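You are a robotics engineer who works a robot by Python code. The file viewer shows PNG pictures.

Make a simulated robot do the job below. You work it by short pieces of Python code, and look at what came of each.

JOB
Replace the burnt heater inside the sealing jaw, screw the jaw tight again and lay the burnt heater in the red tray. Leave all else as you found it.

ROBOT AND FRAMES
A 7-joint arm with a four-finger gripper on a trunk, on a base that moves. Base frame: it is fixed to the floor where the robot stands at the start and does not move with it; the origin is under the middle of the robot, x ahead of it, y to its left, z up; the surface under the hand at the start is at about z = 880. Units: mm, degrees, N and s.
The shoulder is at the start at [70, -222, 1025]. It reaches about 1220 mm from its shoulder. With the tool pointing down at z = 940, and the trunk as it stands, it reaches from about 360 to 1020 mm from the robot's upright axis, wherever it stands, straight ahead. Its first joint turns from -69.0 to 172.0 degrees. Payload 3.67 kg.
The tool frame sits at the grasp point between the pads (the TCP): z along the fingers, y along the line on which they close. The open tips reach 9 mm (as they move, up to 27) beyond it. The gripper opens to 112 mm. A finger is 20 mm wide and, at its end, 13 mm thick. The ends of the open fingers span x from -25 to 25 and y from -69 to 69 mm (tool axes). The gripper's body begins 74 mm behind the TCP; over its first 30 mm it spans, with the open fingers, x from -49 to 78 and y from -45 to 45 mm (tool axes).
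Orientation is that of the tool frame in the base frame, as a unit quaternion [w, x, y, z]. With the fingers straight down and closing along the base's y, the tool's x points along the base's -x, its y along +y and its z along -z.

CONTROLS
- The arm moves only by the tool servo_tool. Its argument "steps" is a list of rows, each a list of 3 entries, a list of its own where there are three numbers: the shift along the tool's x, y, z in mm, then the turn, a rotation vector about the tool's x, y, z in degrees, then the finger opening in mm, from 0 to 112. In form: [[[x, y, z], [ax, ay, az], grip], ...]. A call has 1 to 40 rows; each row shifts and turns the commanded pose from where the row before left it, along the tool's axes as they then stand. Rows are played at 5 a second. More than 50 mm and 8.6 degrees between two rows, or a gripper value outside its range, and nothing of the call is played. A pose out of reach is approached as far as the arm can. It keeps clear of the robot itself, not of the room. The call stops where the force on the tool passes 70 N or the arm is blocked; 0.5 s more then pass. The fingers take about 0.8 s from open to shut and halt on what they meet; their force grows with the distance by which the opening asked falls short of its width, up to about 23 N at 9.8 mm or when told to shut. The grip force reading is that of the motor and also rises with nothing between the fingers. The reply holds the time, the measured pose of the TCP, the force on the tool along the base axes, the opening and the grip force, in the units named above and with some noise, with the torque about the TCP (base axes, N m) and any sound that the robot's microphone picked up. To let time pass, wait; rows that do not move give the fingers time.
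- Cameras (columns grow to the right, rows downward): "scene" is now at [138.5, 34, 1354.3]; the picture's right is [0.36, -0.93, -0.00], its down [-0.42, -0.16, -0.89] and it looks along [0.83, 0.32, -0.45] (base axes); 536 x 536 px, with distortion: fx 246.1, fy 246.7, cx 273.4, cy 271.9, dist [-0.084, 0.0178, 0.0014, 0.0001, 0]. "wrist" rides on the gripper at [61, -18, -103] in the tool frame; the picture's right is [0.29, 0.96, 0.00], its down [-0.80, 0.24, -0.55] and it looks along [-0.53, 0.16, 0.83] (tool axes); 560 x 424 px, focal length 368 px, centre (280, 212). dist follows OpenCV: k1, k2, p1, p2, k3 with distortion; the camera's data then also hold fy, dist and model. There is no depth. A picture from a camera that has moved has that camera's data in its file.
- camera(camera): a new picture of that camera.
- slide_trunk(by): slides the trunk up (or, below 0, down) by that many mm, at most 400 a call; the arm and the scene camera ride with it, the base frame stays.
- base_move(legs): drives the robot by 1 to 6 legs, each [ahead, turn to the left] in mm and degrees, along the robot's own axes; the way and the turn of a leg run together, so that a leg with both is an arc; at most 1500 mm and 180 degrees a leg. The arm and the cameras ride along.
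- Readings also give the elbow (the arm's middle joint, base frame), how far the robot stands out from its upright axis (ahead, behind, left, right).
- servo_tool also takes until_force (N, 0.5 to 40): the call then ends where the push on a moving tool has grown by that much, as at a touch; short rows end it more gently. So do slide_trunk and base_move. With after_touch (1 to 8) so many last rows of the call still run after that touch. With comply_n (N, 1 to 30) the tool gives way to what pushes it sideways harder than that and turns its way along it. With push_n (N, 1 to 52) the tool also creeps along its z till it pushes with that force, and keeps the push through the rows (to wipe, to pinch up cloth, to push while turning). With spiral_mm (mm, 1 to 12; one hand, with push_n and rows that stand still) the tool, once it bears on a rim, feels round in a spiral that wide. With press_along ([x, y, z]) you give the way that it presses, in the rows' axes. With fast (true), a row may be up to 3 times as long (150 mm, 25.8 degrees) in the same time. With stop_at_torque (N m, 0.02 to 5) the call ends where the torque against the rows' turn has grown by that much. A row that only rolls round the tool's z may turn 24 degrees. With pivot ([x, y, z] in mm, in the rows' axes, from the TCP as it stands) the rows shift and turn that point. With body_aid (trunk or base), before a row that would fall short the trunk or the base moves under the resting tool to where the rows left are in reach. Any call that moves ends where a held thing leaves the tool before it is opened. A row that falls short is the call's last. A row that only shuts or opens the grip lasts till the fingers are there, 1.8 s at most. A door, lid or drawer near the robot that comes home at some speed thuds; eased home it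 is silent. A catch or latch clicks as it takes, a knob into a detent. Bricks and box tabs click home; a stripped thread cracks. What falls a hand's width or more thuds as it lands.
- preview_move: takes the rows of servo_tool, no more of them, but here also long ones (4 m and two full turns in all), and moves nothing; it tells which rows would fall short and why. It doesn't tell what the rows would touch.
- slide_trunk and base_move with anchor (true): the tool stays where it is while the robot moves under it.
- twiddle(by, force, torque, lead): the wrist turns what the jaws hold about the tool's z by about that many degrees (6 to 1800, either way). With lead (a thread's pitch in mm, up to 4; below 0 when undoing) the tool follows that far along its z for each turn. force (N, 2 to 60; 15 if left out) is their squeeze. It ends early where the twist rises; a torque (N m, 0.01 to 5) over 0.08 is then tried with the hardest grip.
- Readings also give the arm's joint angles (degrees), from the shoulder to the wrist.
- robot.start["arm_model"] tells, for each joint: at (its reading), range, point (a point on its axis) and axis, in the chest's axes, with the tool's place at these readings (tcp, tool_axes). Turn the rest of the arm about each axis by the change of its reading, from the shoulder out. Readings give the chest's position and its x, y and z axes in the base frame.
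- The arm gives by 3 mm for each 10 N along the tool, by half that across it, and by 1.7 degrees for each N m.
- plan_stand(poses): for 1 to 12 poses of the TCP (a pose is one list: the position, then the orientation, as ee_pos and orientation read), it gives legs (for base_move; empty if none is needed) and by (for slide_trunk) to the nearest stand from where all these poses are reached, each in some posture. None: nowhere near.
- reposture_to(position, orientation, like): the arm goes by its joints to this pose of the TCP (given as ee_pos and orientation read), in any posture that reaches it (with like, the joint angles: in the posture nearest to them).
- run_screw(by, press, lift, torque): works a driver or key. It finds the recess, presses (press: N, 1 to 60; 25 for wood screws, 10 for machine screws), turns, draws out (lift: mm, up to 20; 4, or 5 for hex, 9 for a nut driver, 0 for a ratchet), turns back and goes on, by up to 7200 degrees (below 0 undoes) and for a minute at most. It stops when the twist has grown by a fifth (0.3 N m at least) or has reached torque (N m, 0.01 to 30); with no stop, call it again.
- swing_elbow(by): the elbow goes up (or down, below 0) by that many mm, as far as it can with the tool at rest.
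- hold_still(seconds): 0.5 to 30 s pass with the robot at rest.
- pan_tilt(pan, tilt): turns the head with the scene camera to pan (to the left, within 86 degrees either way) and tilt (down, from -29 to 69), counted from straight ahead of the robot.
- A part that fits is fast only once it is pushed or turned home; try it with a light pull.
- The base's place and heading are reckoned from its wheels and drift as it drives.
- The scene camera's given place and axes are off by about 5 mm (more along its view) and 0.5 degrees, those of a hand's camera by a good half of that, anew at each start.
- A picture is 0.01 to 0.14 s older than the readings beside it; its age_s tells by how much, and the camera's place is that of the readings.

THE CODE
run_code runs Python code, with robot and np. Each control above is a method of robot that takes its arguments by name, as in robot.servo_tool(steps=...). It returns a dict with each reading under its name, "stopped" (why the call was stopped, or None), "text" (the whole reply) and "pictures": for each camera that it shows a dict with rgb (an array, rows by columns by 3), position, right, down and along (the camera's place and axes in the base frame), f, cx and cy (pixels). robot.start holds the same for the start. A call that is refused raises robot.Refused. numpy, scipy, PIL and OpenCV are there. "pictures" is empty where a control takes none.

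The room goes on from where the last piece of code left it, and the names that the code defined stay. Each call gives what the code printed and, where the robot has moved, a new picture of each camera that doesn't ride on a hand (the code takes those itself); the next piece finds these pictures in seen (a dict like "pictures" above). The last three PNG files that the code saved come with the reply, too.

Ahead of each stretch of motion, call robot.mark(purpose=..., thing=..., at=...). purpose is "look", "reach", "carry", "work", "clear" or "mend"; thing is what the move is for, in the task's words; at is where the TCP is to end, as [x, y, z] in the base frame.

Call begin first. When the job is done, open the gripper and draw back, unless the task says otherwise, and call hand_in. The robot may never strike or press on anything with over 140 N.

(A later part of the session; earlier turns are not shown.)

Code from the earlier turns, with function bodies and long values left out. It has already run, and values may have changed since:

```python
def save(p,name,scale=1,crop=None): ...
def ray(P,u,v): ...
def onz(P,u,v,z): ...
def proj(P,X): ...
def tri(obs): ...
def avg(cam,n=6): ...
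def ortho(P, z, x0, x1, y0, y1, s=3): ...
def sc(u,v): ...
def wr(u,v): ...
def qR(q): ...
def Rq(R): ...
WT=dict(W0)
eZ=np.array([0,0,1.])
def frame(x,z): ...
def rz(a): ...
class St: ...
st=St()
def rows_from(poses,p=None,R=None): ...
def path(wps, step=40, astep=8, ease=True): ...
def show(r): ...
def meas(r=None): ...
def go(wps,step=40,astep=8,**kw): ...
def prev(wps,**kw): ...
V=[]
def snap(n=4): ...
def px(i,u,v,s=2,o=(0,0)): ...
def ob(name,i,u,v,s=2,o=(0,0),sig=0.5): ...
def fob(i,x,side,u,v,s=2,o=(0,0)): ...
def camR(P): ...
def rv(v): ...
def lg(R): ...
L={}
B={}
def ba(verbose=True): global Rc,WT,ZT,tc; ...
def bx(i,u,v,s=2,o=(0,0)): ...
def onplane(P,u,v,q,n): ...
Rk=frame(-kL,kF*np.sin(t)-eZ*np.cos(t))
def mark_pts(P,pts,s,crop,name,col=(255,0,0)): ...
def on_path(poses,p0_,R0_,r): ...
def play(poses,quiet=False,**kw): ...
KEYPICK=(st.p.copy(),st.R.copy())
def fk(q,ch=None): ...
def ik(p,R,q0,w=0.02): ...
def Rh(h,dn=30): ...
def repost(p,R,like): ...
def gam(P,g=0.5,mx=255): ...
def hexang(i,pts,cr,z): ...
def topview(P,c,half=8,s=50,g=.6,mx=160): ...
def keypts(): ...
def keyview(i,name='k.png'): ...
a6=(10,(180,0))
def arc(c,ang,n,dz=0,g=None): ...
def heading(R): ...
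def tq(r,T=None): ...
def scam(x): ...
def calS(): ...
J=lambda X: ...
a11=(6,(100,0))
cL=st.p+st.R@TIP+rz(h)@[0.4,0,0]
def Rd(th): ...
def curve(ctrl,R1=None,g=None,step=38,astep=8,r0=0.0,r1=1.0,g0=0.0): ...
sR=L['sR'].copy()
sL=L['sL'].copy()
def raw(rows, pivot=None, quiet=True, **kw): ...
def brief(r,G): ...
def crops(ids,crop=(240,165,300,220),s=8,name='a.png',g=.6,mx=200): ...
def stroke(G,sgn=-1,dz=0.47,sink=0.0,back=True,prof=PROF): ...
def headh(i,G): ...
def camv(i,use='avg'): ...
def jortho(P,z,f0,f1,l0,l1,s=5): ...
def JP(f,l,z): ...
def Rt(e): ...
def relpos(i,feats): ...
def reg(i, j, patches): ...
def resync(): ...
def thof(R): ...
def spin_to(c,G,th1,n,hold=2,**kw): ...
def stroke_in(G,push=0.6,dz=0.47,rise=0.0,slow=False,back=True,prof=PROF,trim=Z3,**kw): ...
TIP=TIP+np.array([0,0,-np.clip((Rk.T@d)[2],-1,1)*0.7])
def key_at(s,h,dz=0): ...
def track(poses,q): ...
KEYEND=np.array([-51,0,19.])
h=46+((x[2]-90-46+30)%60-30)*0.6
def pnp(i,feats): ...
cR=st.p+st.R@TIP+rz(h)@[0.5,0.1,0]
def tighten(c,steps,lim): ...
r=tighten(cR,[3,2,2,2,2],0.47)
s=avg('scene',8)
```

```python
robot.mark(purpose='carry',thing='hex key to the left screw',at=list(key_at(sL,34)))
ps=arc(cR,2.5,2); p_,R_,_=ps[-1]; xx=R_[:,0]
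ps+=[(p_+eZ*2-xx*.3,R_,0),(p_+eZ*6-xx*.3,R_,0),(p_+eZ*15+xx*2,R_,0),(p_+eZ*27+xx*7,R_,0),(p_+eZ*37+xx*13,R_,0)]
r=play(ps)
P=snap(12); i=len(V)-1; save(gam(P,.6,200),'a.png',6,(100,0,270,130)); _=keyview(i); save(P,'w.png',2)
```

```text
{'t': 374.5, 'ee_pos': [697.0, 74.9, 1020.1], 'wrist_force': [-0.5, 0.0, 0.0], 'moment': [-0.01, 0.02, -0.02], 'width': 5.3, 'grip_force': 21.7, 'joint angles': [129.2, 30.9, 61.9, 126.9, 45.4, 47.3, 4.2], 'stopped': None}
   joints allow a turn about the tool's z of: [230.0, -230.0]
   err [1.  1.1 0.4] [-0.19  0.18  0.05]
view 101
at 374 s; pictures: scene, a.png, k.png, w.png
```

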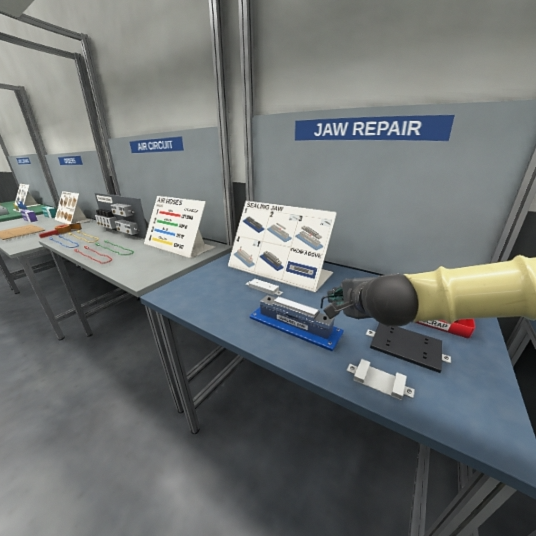

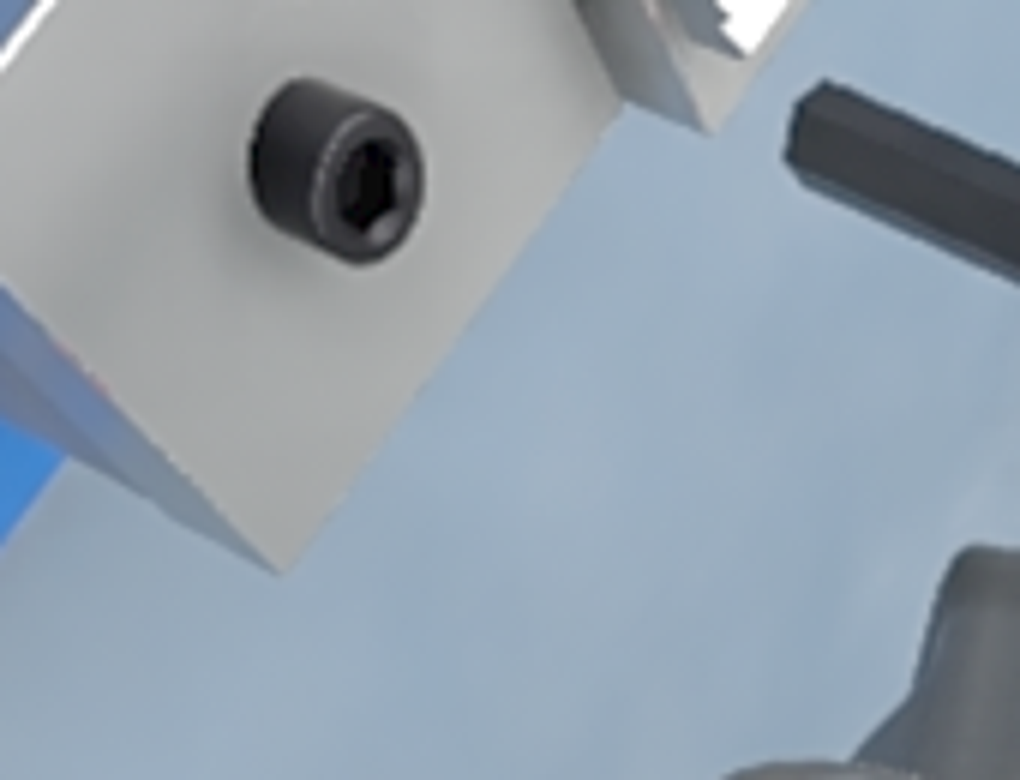

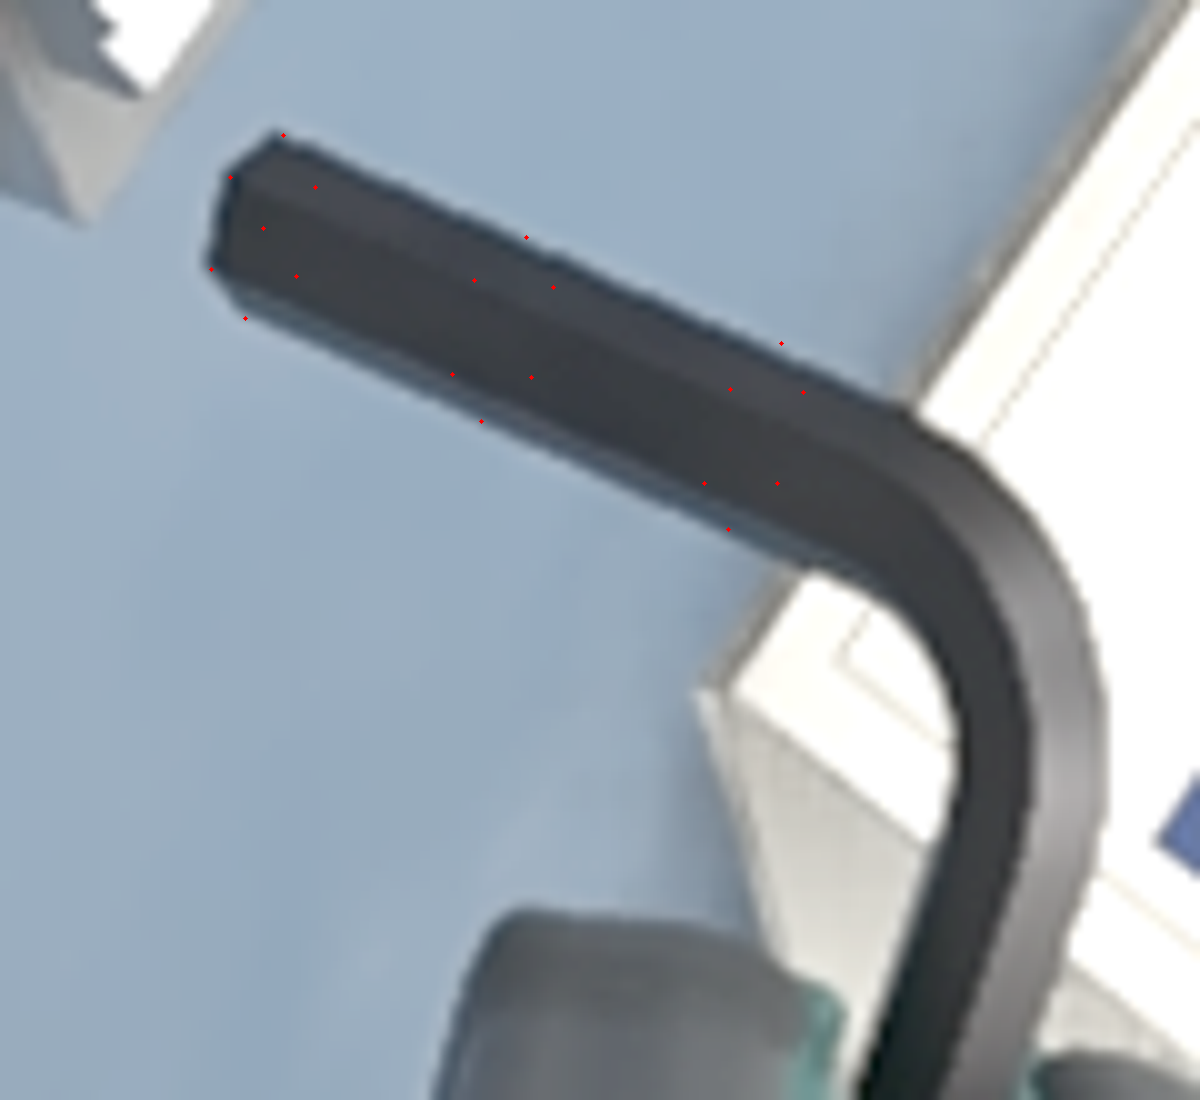

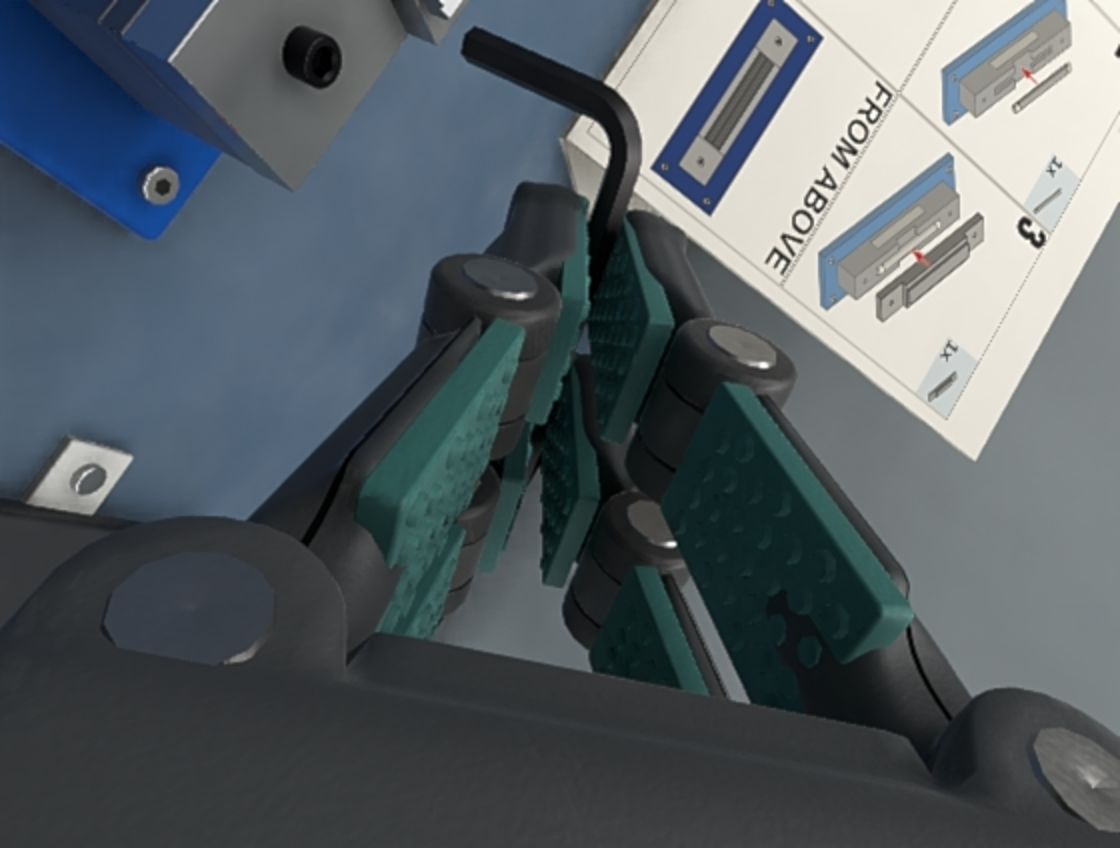

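```python
B[101]=camv(101); hexang(101,[(374,139),(393,160),(393,205),(364,231),(340,210),(344,165)],a11,sR[2])
h=34
ps=curve([key_at(sL,h,33)+Rh(h)[:,0]*10],Rh(h),0,step=30)
pr_=robot.preview_move(steps=rows_from(ps+[(key_at(sL,h),Rh(h),0),(key_at(sL,-5),Rh(-5),0)])); print(pr_['text'])
if 'every row' in pr_['text']:
    r=play(ps); print(r['elbow'])
    P=snap(16); iv=len(V)-1; save(P,'w.png',2); save(gam(P,.6,200),'a.png',6,(100,0,270,130))
```

```text
centre [696.63 106.12] corner angle 3.9 r 2.63 rms 0.14
every row is in reach
{'t': 376.5, 'ee_pos': [733.9, 248.3, 1018.6], 'wrist_force': [0.8, -0.3, -0.6], 'moment': [0.02, 0.04, 0.0], 'width': 5.3, 'grip_force': 21.4, 'joint angles': [124.8, 12.4, 66.2, 110.5, 48.7, 45.4, 4.7], 'stopped': None}
   joints allow a turn about the tool's z of: [240.0, -160.0]
   err [ 0.1  0.5 -1.4] [ 0.04  0.1  -0.27]
[499.8, -298.8, 1306.9]
view 102
at 376 s; pictures: scene, w.png, a.png
```

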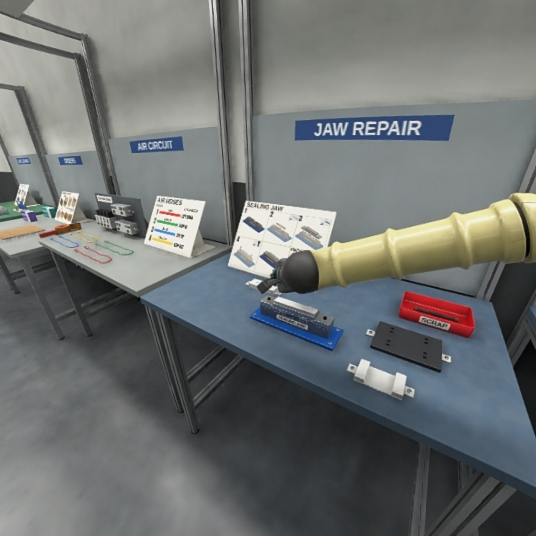

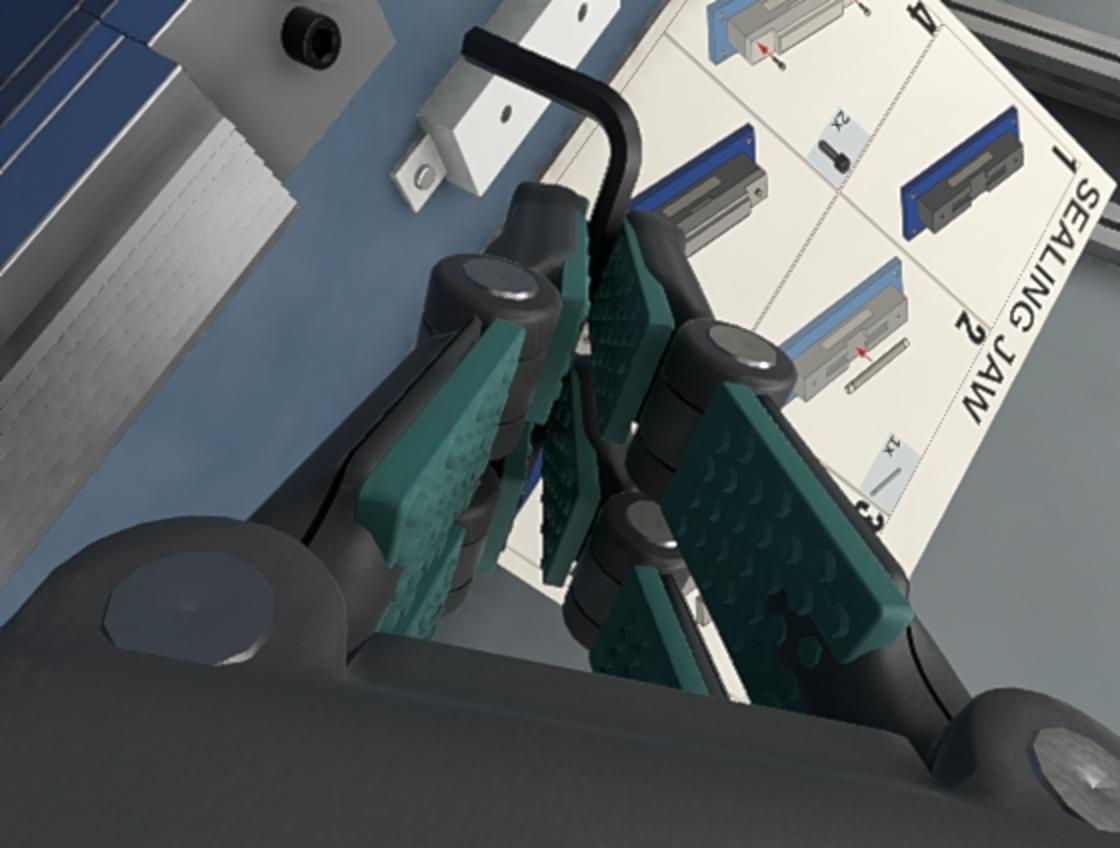

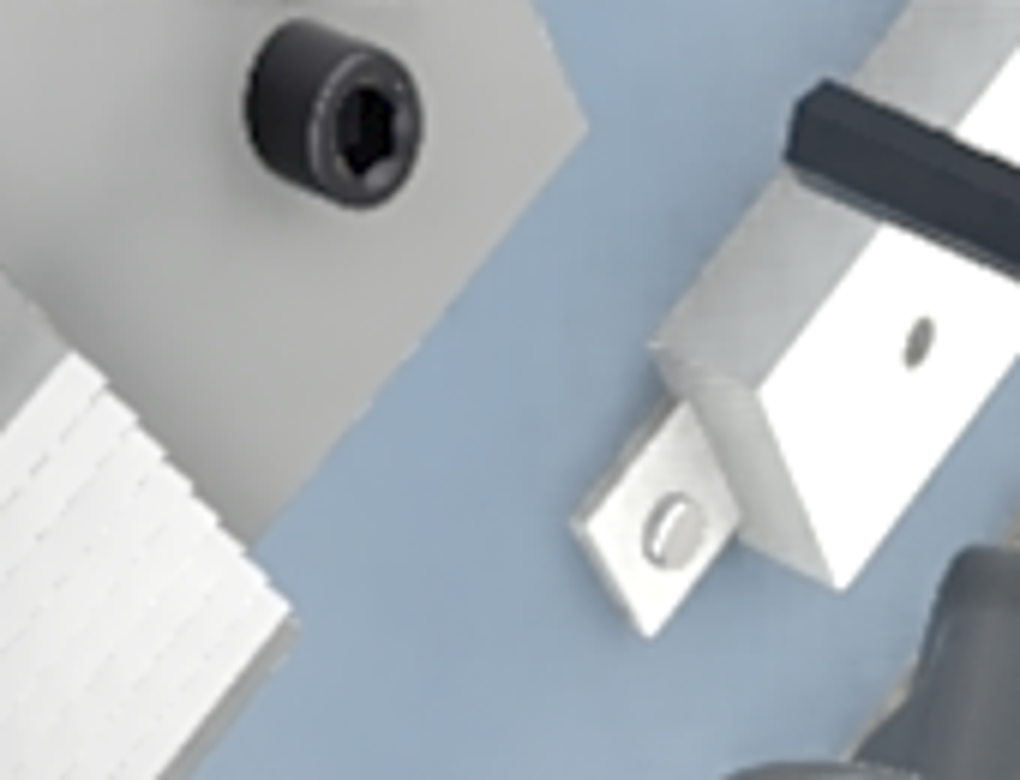

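```python
B[iv]=camv(iv); x=hexang(iv,[(372,84),(391,104),(392,150),(361,175),(338,155),(343,108)],a11,sR[2])
h=34+((x[2]-90-34+30)%60-30)*0.5; print(h, cL-sL, cR-sR)
tg=sL+rz(h)@[0.5,-0.3,0]
r=go([(key_at(tg,h,11),Rh(h),0,12),(key_at(tg,h,2.5),Rh(h),0,3)])
P=snap(12); iv2=len(V)-1; save(gam(P,.6,200),'a.png',10,(180,0,290,100)); save(P,'w.png',2)
```

```text
centre [728.54 281.1 ] corner angle 7.5 r 2.55 rms 0.16
35.73870991258522 [-1.4355328   0.2651512  -3.59691167] [ 0.10659634  1.03712346 -4.28152598]
{'t': 378.0, 'ee_pos': [742.8, 240.1, 988.3], 'wrist_force': [0.5, 0.2, 0.1], 'moment': [-0.02, 0.01, 0.01], 'width': 5.3, 'grip_force': 20.9, 'joint angles': [122.1, 13.3, 64.9, 110.8, 44.5, 43.7, 5.2], 'stopped': None}
   joints allow a turn about the tool's z of: [250.0, -150.0]
   err [ 1.5  0.2 -1.2] [ 0.08  0.27 -0.28]
view 103
at 378 s; pictures: scene, a.png, w.png
```

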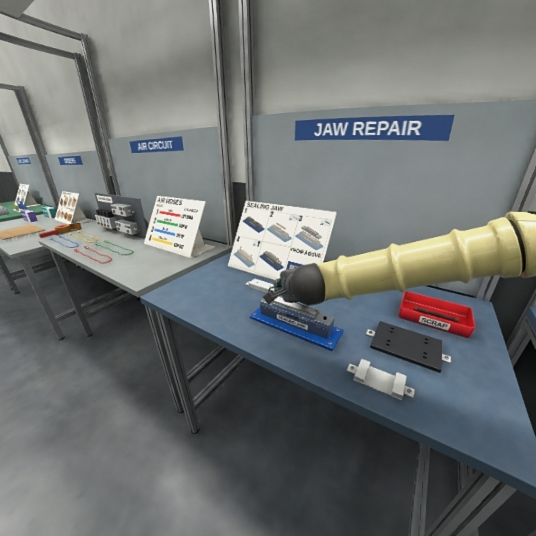

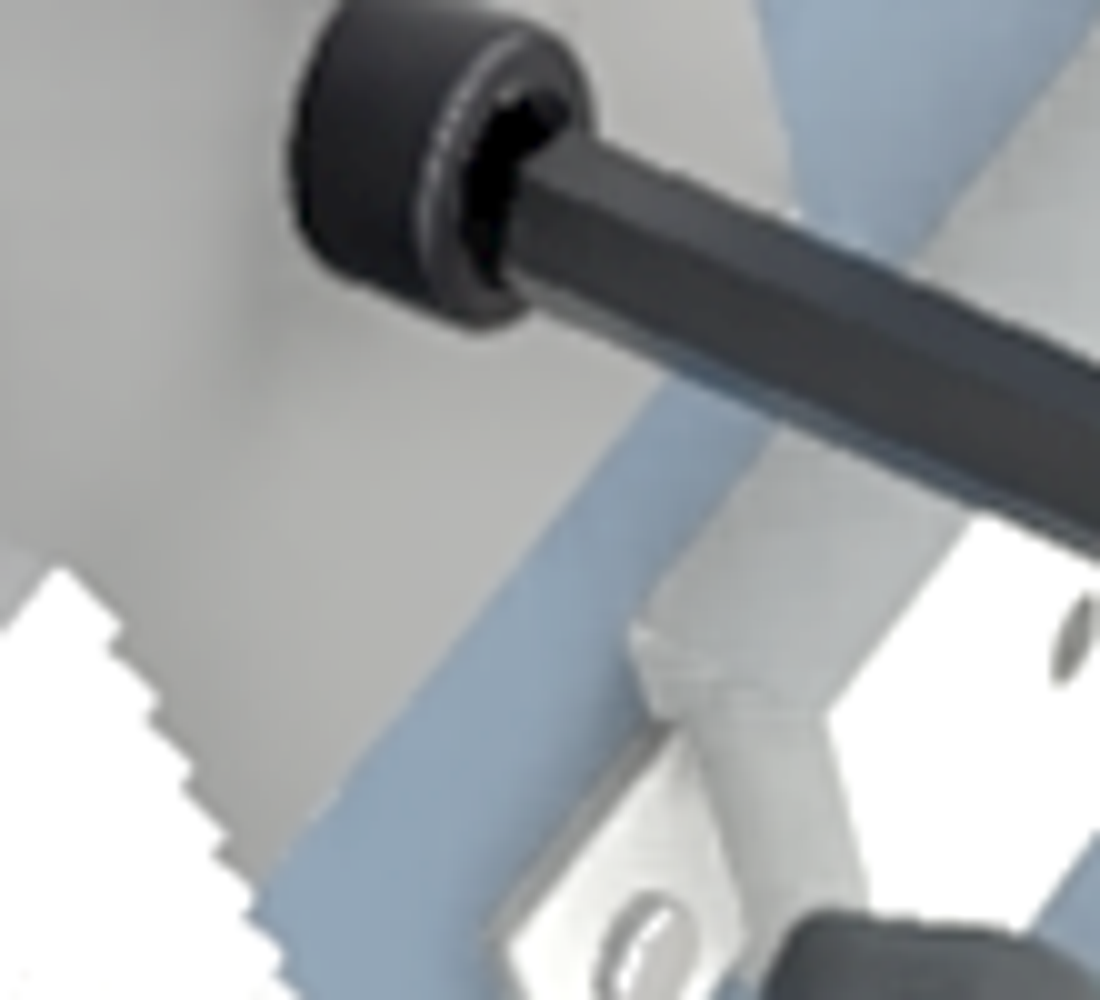

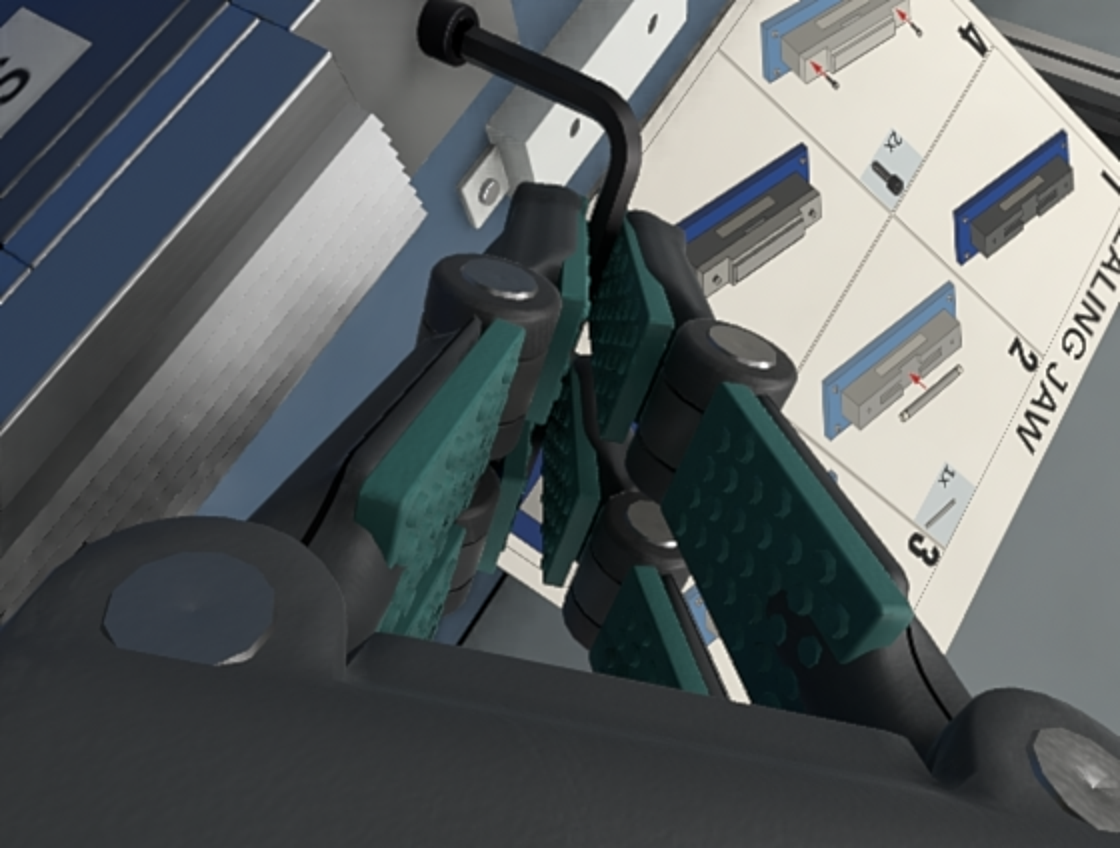

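```python
c=pnp(iv2,[(sL,px(iv2,505,174,*a6),.25),(L['stepLn_t'],px(iv2,329,52),1.2),(L['lineL2'],px(iv2,259,17),1.2),(L['ribLn'],px(iv2,60,564,*a6),1.2),(L['rackR'],px(iv2,575,128),.7),(L['racktab_f'],px(iv2,479,230),.8),(L['capLf'],px(iv2,800,210,*a6),1.5)])
o,dd=ray(WT,*px(iv2,560,224,*a6)[1:]); TIP2=o+dd*((TIP-o)@dd); print(TIP2)
d=sL-(c['p']+c['R']@TIP2); print(rz(h).T@d, camv(iv2)['p']-st.p, c['p']-st.p)
```

```text
pnp [ 0.18  0.92 -0.27  0.02  0.07  0.03] 7.2
[ 41.21483068 -28.51824034  34.3638818 ]
[-2.62105925  1.12179922 -0.75746505] [ 2.15131605 -0.51474201 -1.51637855] [ 2.33324     0.40727766 -1.78187664]
at 378 s; pictures: none, as the robot has not moved
```

```python
d=rz(h)@[-1.5,0.8,0]; q=st.p.copy()
robot.mark(purpose='work',thing='left screw: set the key in and tighten',at=list(q+d-eZ*6))
r=play([(q+d*.6,st.R,0),(q+d-eZ*.4,st.R,0)]+[(q+d-eZ*k,st.R,0) for k in(1.2,2.2,3.2,4.2,5.2,6.0)],until_force=6); tq(r); print(q[2]-st.p[2])
P=snap(8); save(gam(P,.6,200),'a.png',10,(180,0,290,100))
```

```text
{'t': 379.9, 'ee_pos': [741.1, 238.7, 982.8], 'wrist_force': [1.5, -2.4, 3.1], 'moment': [0.07, -0.05, -0.04], 'width': 5.3, 'grip_force': 21.3, 'joint angles': [121.7, 13.4, 64.9, 111.1, 43.4, 44.2, 5.9], 'stopped': None}
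   joints allow a turn about the tool's z of: [250.0, -150.0]
   err [ 1.5 -0.9 -0.7] [ 0.17  0.11 -0.35]
  heading meas 35.4 cmd 35.7 F(h) [-0.2 -2.8  3.1] M about tip [ 0.02 -0.04 -0.  ]
6.0
view 104
at 380 s; pictures: scene, a.png
```

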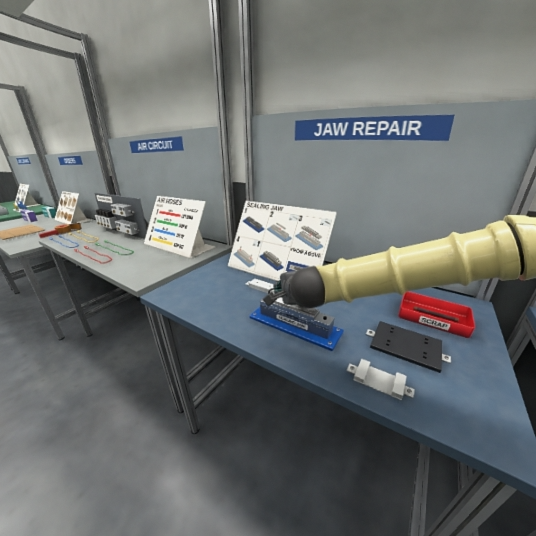

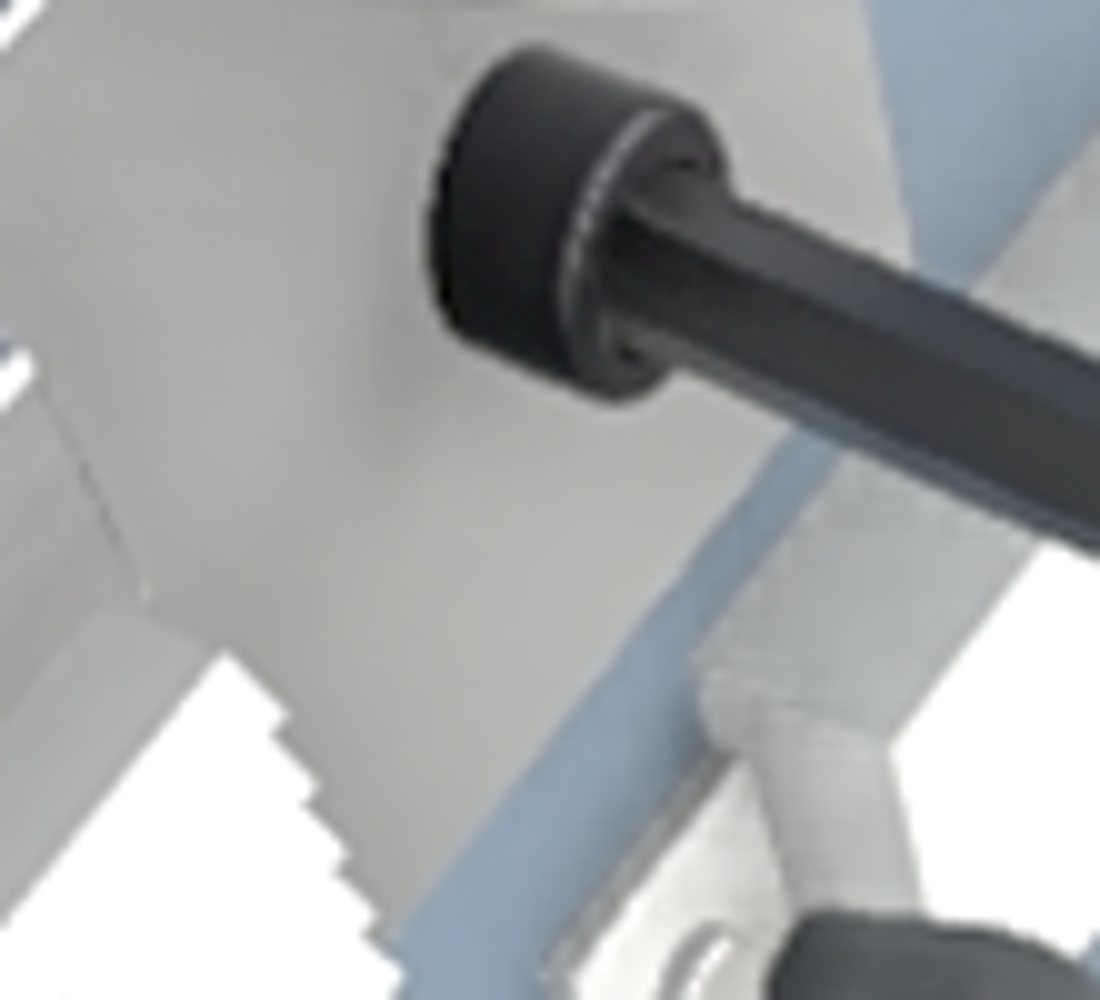

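```python
sh=rz(h)@[0,-0.4,0]; cL=st.p+st.R@TIP2+rz(h)@[0.4,0,0]
r=play([(p+sh,R,g) for p,R,g in arc(cL,-8,4)],quiet=True); tq(r); cL=cL+sh
r=tighten(cL,[5,5,4],0.40); show(r)
P=snap(6); _=keyview(len(V)-1)
```

```text
heading meas 27.9 cmd 27.7 F(h) [2.  1.2 0.5] M about tip [-0.09  0.03  0.08]
  heading meas 23.1 cmd 22.7 F(h) [3.2 0.5 1.3] M about tip [-0.07  0.11  0.28]
  heading meas 18.1 cmd 17.7 F(h) [ 3.3 -1.2  4.6] M about tip [-0.16  0.09  0.35]
  heading meas 14.2 cmd 13.7 F(h) [ 4.4 -1.7  4.6] M about tip [-0.15  0.1   0.39]
{'t': 382.7, 'ee_pos': [725.6, 238.0, 984.3], 'wrist_force': [4.7, -0.6, 4.6], 'moment': [0.01, -0.16, 0.18], 'width': 5.3, 'grip_force': 21.8, 'joint angles': [123.3, 6.0, 66.3, 110.8, 50.0, 66.2, 18.8], 'stopped': None}
   joints allow a turn about the tool's z of: [230.0, -120.0]
view 105
at 383 s; pictures: scene, k.png
```

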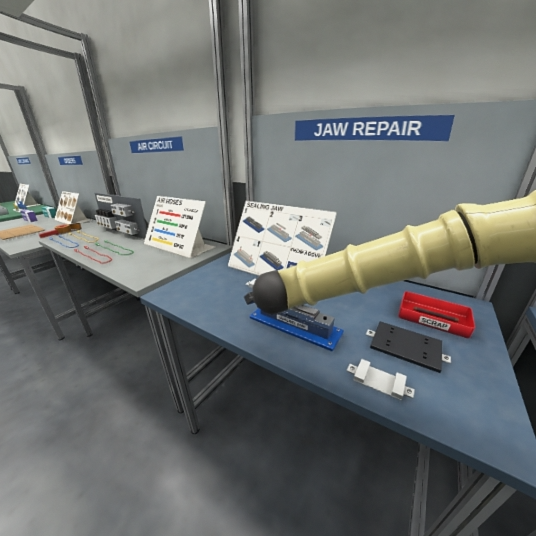

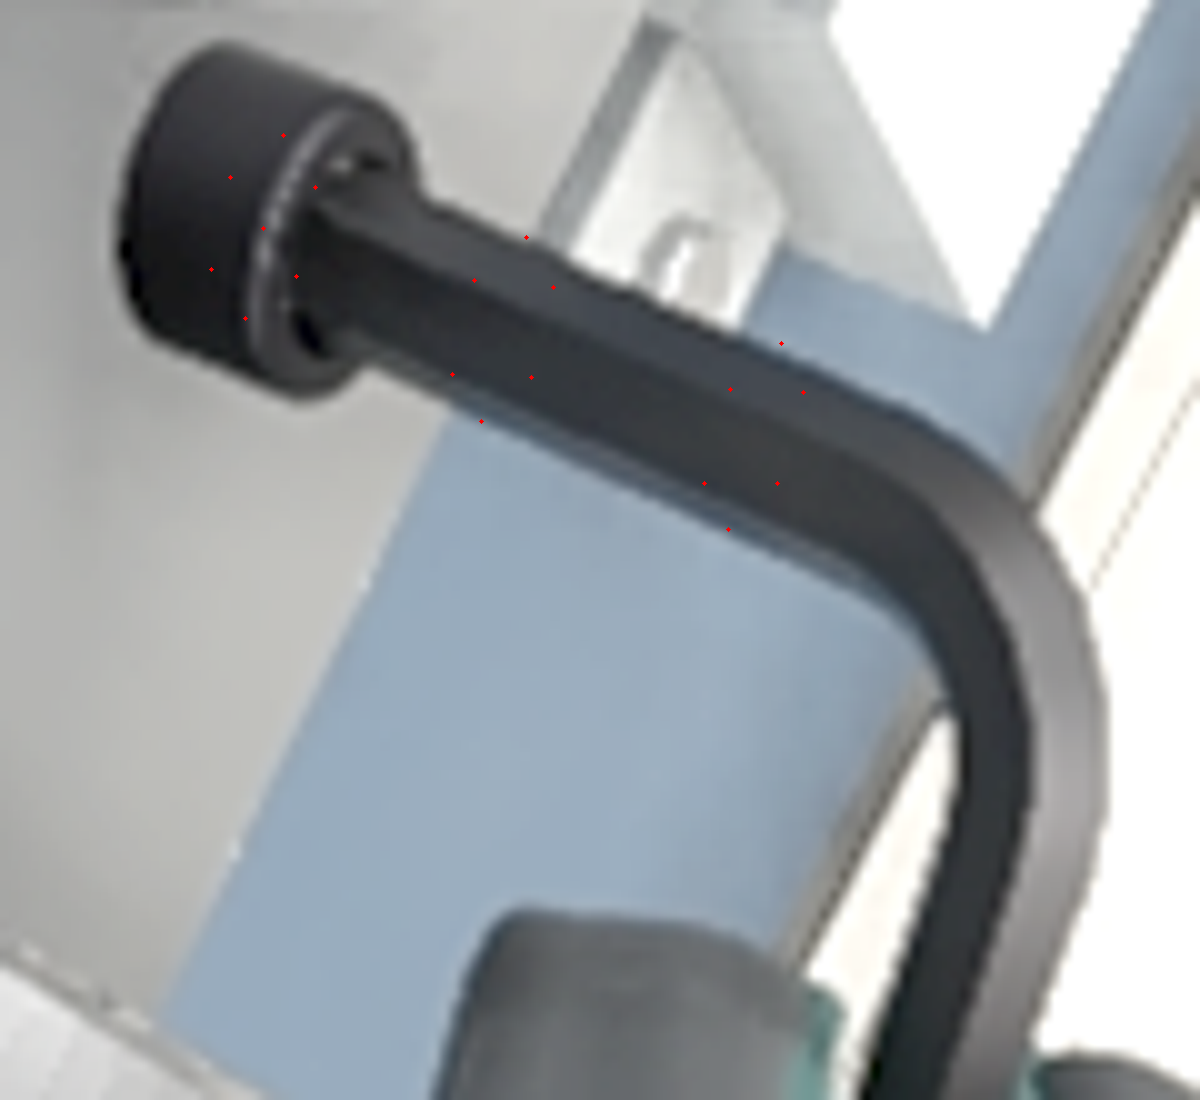

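```python
robot.mark(purpose='carry',thing='hex key back to its holder',at=list(KEYPICK[0]))
ps=arc(cL,2.5,2); p_,R_,_=ps[-1]; xx=R_[:,0]
ps+=[(p_+eZ*2,R_,0),(p_+eZ*6,R_,0),(p_+eZ*16+xx*2,R_,0),(p_+eZ*32+xx*5,R_,0),(p_+eZ*50+xx*8,R_,0),(p_+eZ*62+xx*8,R_,0)]
r=play(ps)
P=snap(12); save(P,'w.png',2); save(gam(P,.6,200),'a.png',6,(70,0,240,130))
pK=KEYPICK[0]+eZ*115+[10,0,0]; qa=np.array(st.last['joint angles'])
for like in([162.5,16.3,39.3,131.0,-72.4,-44.7,5.6],[150,26,53,130,-80,-60,8]):
    qK,e=ik(pK,Rk,like); print(qK,e)
    for t in np.linspace(0,1,11):
        p,R,pts=fk(qa+(qK-qa)*t); print(J(p).round(),J(p+R@TIP).round(),J(p+R@KEYEND).round(),J(p+R@[78,-18,-103]).round())
```

```text
{'t': 384.9, 'ee_pos': [723.8, 245.1, 1044.7], 'wrist_force': [-0.1, 0.6, -0.8], 'moment': [0.0, 0.01, 0.0], 'width': 5.3, 'grip_force': 21.4, 'joint angles': [126.7, 7.5, 69.5, 109.3, 55.7, 63.8, 12.6], 'stopped': None}
   joints allow a turn about the tool's z of: [230.0, -160.0]
   err [ 1.1 -0.6 -0.8] [-0.08  0.01  0.14]
view 106
[163.  16.  40. 130. -71. -45.   4.] 0.0
[   0.  142. 1044.] [  -5.  186. 1002.] [  38.  104. 1034.] [-123.  168. 1080.]
[ -11.  167. 1079.] [ -19.  209. 1037.] [  36.  140. 1077.] [-141.  160. 1093.]
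[ -38.  182. 1104.] [ -49.  221. 1058.] [  14.  168. 1110.] [-162.  143. 1097.]
[ -74.  185. 1112.] [ -86.  217. 1062.] [ -22.  185. 1128.] [-182.  115. 1092.]
[-110.  174. 1105.] [-120.  195. 1049.] [ -63.  188. 1127.] [-195.   78. 1080.]
[-139.  146. 1084.] [-143.  156. 1024.] [-100.  174. 1110.] [-199.   32. 1067.]
[-156.  103. 1056.] [-150.  100.  996.] [-126.  142. 1080.] [-192.  -22. 1057.]
[-156.   46. 1030.] [-140.   30.  974.] [-137.   94. 1048.] [-177.  -80. 1056.]
[-141.  -20. 1013.] [-113.  -47.  966.] [-129.   32. 1021.] [-156. -138. 1067.]
[-115.  -92. 1012.] [ -78. -127.  979.] [-107.  -39. 1008.] [-134. -194. 1092.]
[ -83. -165. 1030.] [ -40. -204. 1015.] [ -75. -113. 1014.] [-117. -244. 1128.]
[151.  27.  53. 130. -80. -62.   9.] 0.0
[   0.  142. 1044.] [  -5.  186. 1002.] [  38.  104. 1034.] [-123.  168. 1080.]
[ -14.  171. 1083.] [ -25.  215. 1043.] [  34.  145. 1079.] [-143.  159. 1100.]
[ -47.  187. 1112.] [ -63.  227. 1070.] [   6.  176. 1115.] [-168.  140. 1110.]
[ -91.  188. 1124.] [-110.  220. 1076.] [ -38.  192. 1135.] [-193.  109. 1108.]
[-135.  172. 1117.] [-153.  194. 1063.] [ -87.  191. 1135.] [-210.   68. 1097.]
[-170.  139. 1094.] [-182.  148. 1035.] [-132.  172. 1115.] [-216.   18. 1082.]
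[-188.   91. 1062.] [-189.   87. 1002.] [-160.  134. 1082.] [-209.  -37. 1070.]
[-184.   31. 1032.] [-173.   14.  975.] [-168.   81. 1046.] [-190.  -95. 1065.]
[-162.  -36. 1012.] [-137.  -63.  964.] [-152.   18. 1016.] [-164. -151. 1072.]
[-125. -104. 1010.] [ -89. -140.  976.] [-118.  -51. 1003.] [-138. -203. 1094.]
[ -82. -170. 1031.] [ -40. -211. 1015.] [ -74. -119. 1014.] [-117. -248. 1129.]
at 385 s; pictures: scene, w.png, a.png
```

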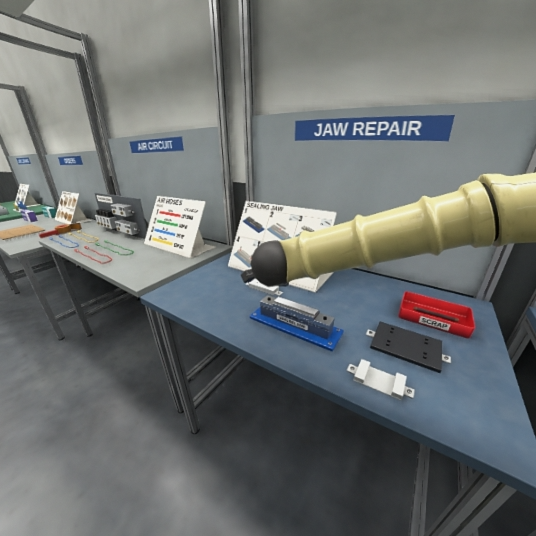

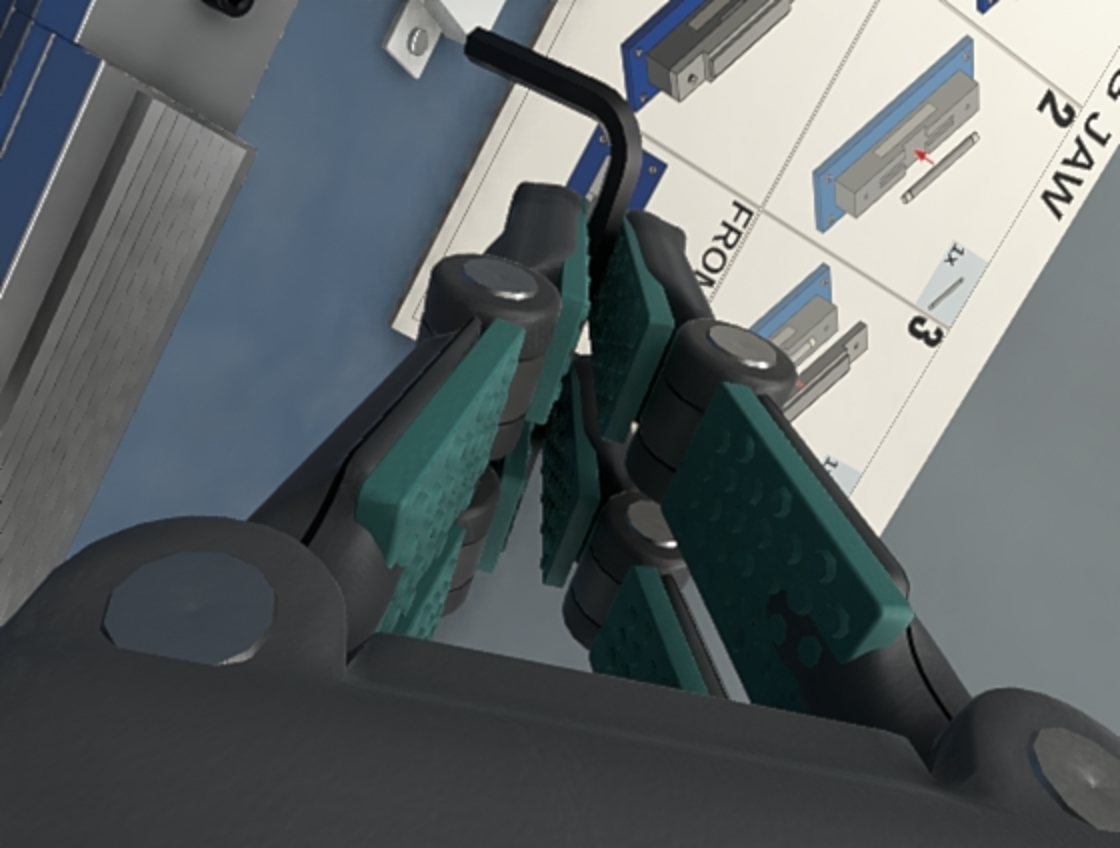

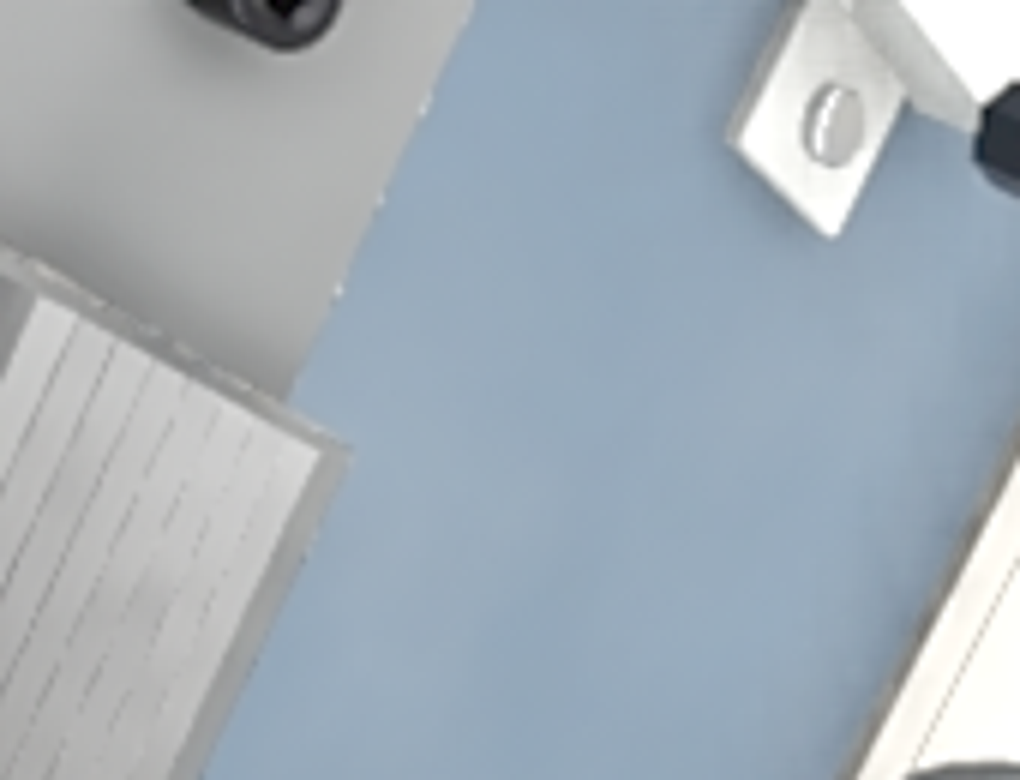

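```python
pK=KEYPICK[0]+eZ*100+[10,0,0]
r=repost(pK,Rk,[162.5,16.3,39.3,131.0,-72.4,-44.7,5.6])
if not r['stopped']:
    r=play(curve([KEYPICK[0]+eZ*30,KEYPICK[0]+eZ*6],Rk,0,step=26))
    P=snap(); save(np.hstack([P['rgb'],V[17]['rgb']]),'w.png',1.2)
```

```text
Traceback (most recent call last):
  File "code94", line 3, in <module>
    r=repost(pK,Rk,[162.5,16.3,39.3,131.0,-72.4,-44.7,5.6])
  File "code16", line 8, in repost
    r=robot.reposture_to(position=[float(v) for v in p],orientation=[float(v) for v in Rq(R)],like=[float(v) for v in like]); st.last=r; LOG.append(r)
Refused: it found no way there; nothing moved
at 385 s; pictures: scene
```

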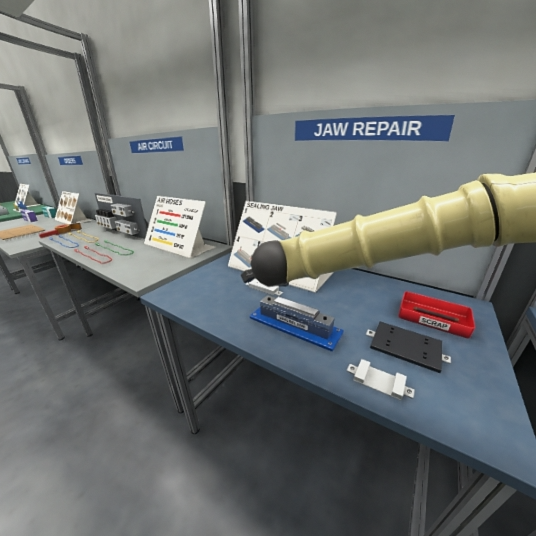

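```python
ps=curve([st.p+np.array([-60,-110,20.]),KEYPICK[0]+eZ*190+[20,20,0],KEYPICK[0]+eZ*25],Rk,0,step=30,r0=0,r1=.88)
print(len(ps)); print(robot.preview_move(steps=rows_from(ps+[(KEYPICK[0],Rk,0),(KEYPICK[0]-Rk[:,2]*20,Rk,10),(KEYPICK[0]-Rk[:,2]*20+eZ*150,Rd(235),112)]))['text'])
for q,(p,R,_) in list(zip(track(ps,st.last['joint angles']),ps))[::2]: print(q.round(),fk(q)[2][3].round(),J(p+R@TIP).round(),J(p+R@KEYEND).round())
```

```text
25
every row is in reach
[127.   8.  69. 110.  56.  63.  10.] [ 490. -264. 1330.] [  -8.  178. 1003.] [  38.  100. 1039.]
[131.  12.  67. 113.  60.  57.  -5.] [ 470. -296. 1350.] [ -21.  140. 1001.] [  35.   78. 1051.]
[134.  15.  65. 116.  66.  51. -23.] [ 445. -328. 1371.] [ -33.   96. 1001.] [  30.   56. 1064.]
[138.  18.  63. 118.  74.  46. -44.] [ 418. -354. 1389.] [ -42.   50. 1002.] [  23.   35. 1073.]
[141.  21.  61. 120.  83.  44. -66.] [ 395. -378. 1401.] [ -48.    4. 1004.] [  14.   15. 1078.]
[143.  23.  60. 121.  91.  45. -89.] [ 380. -400. 1404.] [ -51.  -41. 1006.] [   2.   -5. 1079.]
[ 144.   26.   60.  122.   97.   49. -108.] [ 370. -421. 1402.] [ -53.  -84. 1008.] [ -12.  -26. 1074.]
[ 144.   28.   60.  124.   99.   54. -125.] [ 362. -437. 1399.] [ -52. -124. 1007.] [ -27.  -47. 1062.]
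[ 145.   29.   59.  126.  100.   58. -140.] [ 357. -445. 1398.] [ -51. -158. 1002.] [ -44.  -69. 1041.]
[ 145.   29.   58.  129.   98.   61. -152.] [ 357. -445. 1399.] [ -48. -184.  990.] [ -61.  -90. 1012.]
[ 145.   27.   56.  132.   94.   63. -163.] [ 362. -433. 1401.] [ -45. -200.  972.] [ -76. -107.  975.]
[ 143.   27.   53.  134.   90.   62. -161.] [ 373. -430. 1395.] [ -48. -210.  942.] [ -82. -118.  941.]
[ 142.   26.   52.  135.   87.   61. -159.] [ 382. -427. 1388.] [ -50. -213.  922.] [ -85. -122.  922.]
at 385 s; pictures: scene
```

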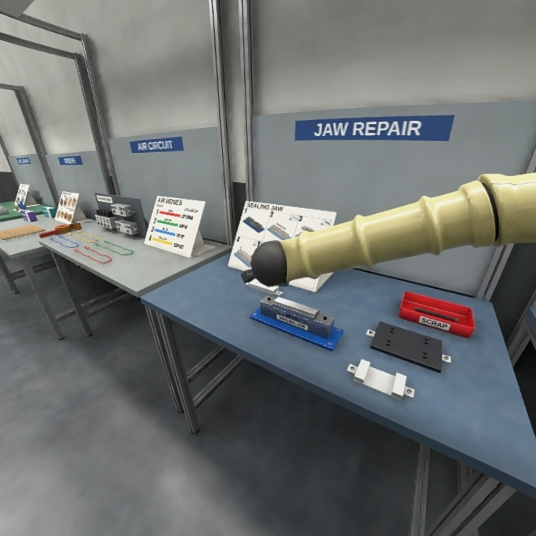

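```python
r=play(ps+[(KEYPICK[0]+eZ*k,Rk,0) for k in(17,11,7)]); print(r['elbow'])
P=snap(); i=len(V)-1; save(np.hstack([P['rgb'],V[17]['rgb']]),'w.png',1.2)
d=reg(17,i,[([(650,200),(660,110),(610,40),(620,2),(745,2),(815,120),(740,255)],895)]); print(Rk.T@d)
```

```text
{'t': 391.0, 'ee_pos': [573.4, -45.8, 918.4], 'wrist_force': [-0.2, 0.3, -0.3], 'moment': [-0.04, 0.01, 0.0], 'width': 5.3, 'grip_force': 20.9, 'joint angles': [140.4, 25.6, 51.3, 135.6, 84.0, 60.9, -156.6], 'stopped': None}
   joints allow a turn about the tool's z of: [330.0, -10.0]
   err [ 1.3  1.6 -1.5] [ 0.14 -0.04 -0.16]
[396.2, -421.0, 1380.4]
view 107
corr [ 0.28 -0.1  -0.28  0.01  0.   -0.02] cost 11.1 now - ref: F 0.90 L 1.38 z 1.12 rot [ 0.21 -0.11 -0.2 ]
[-1.35517874 -1.36057651 -0.50210043]
at 391 s; pictures: scene, w.png
```

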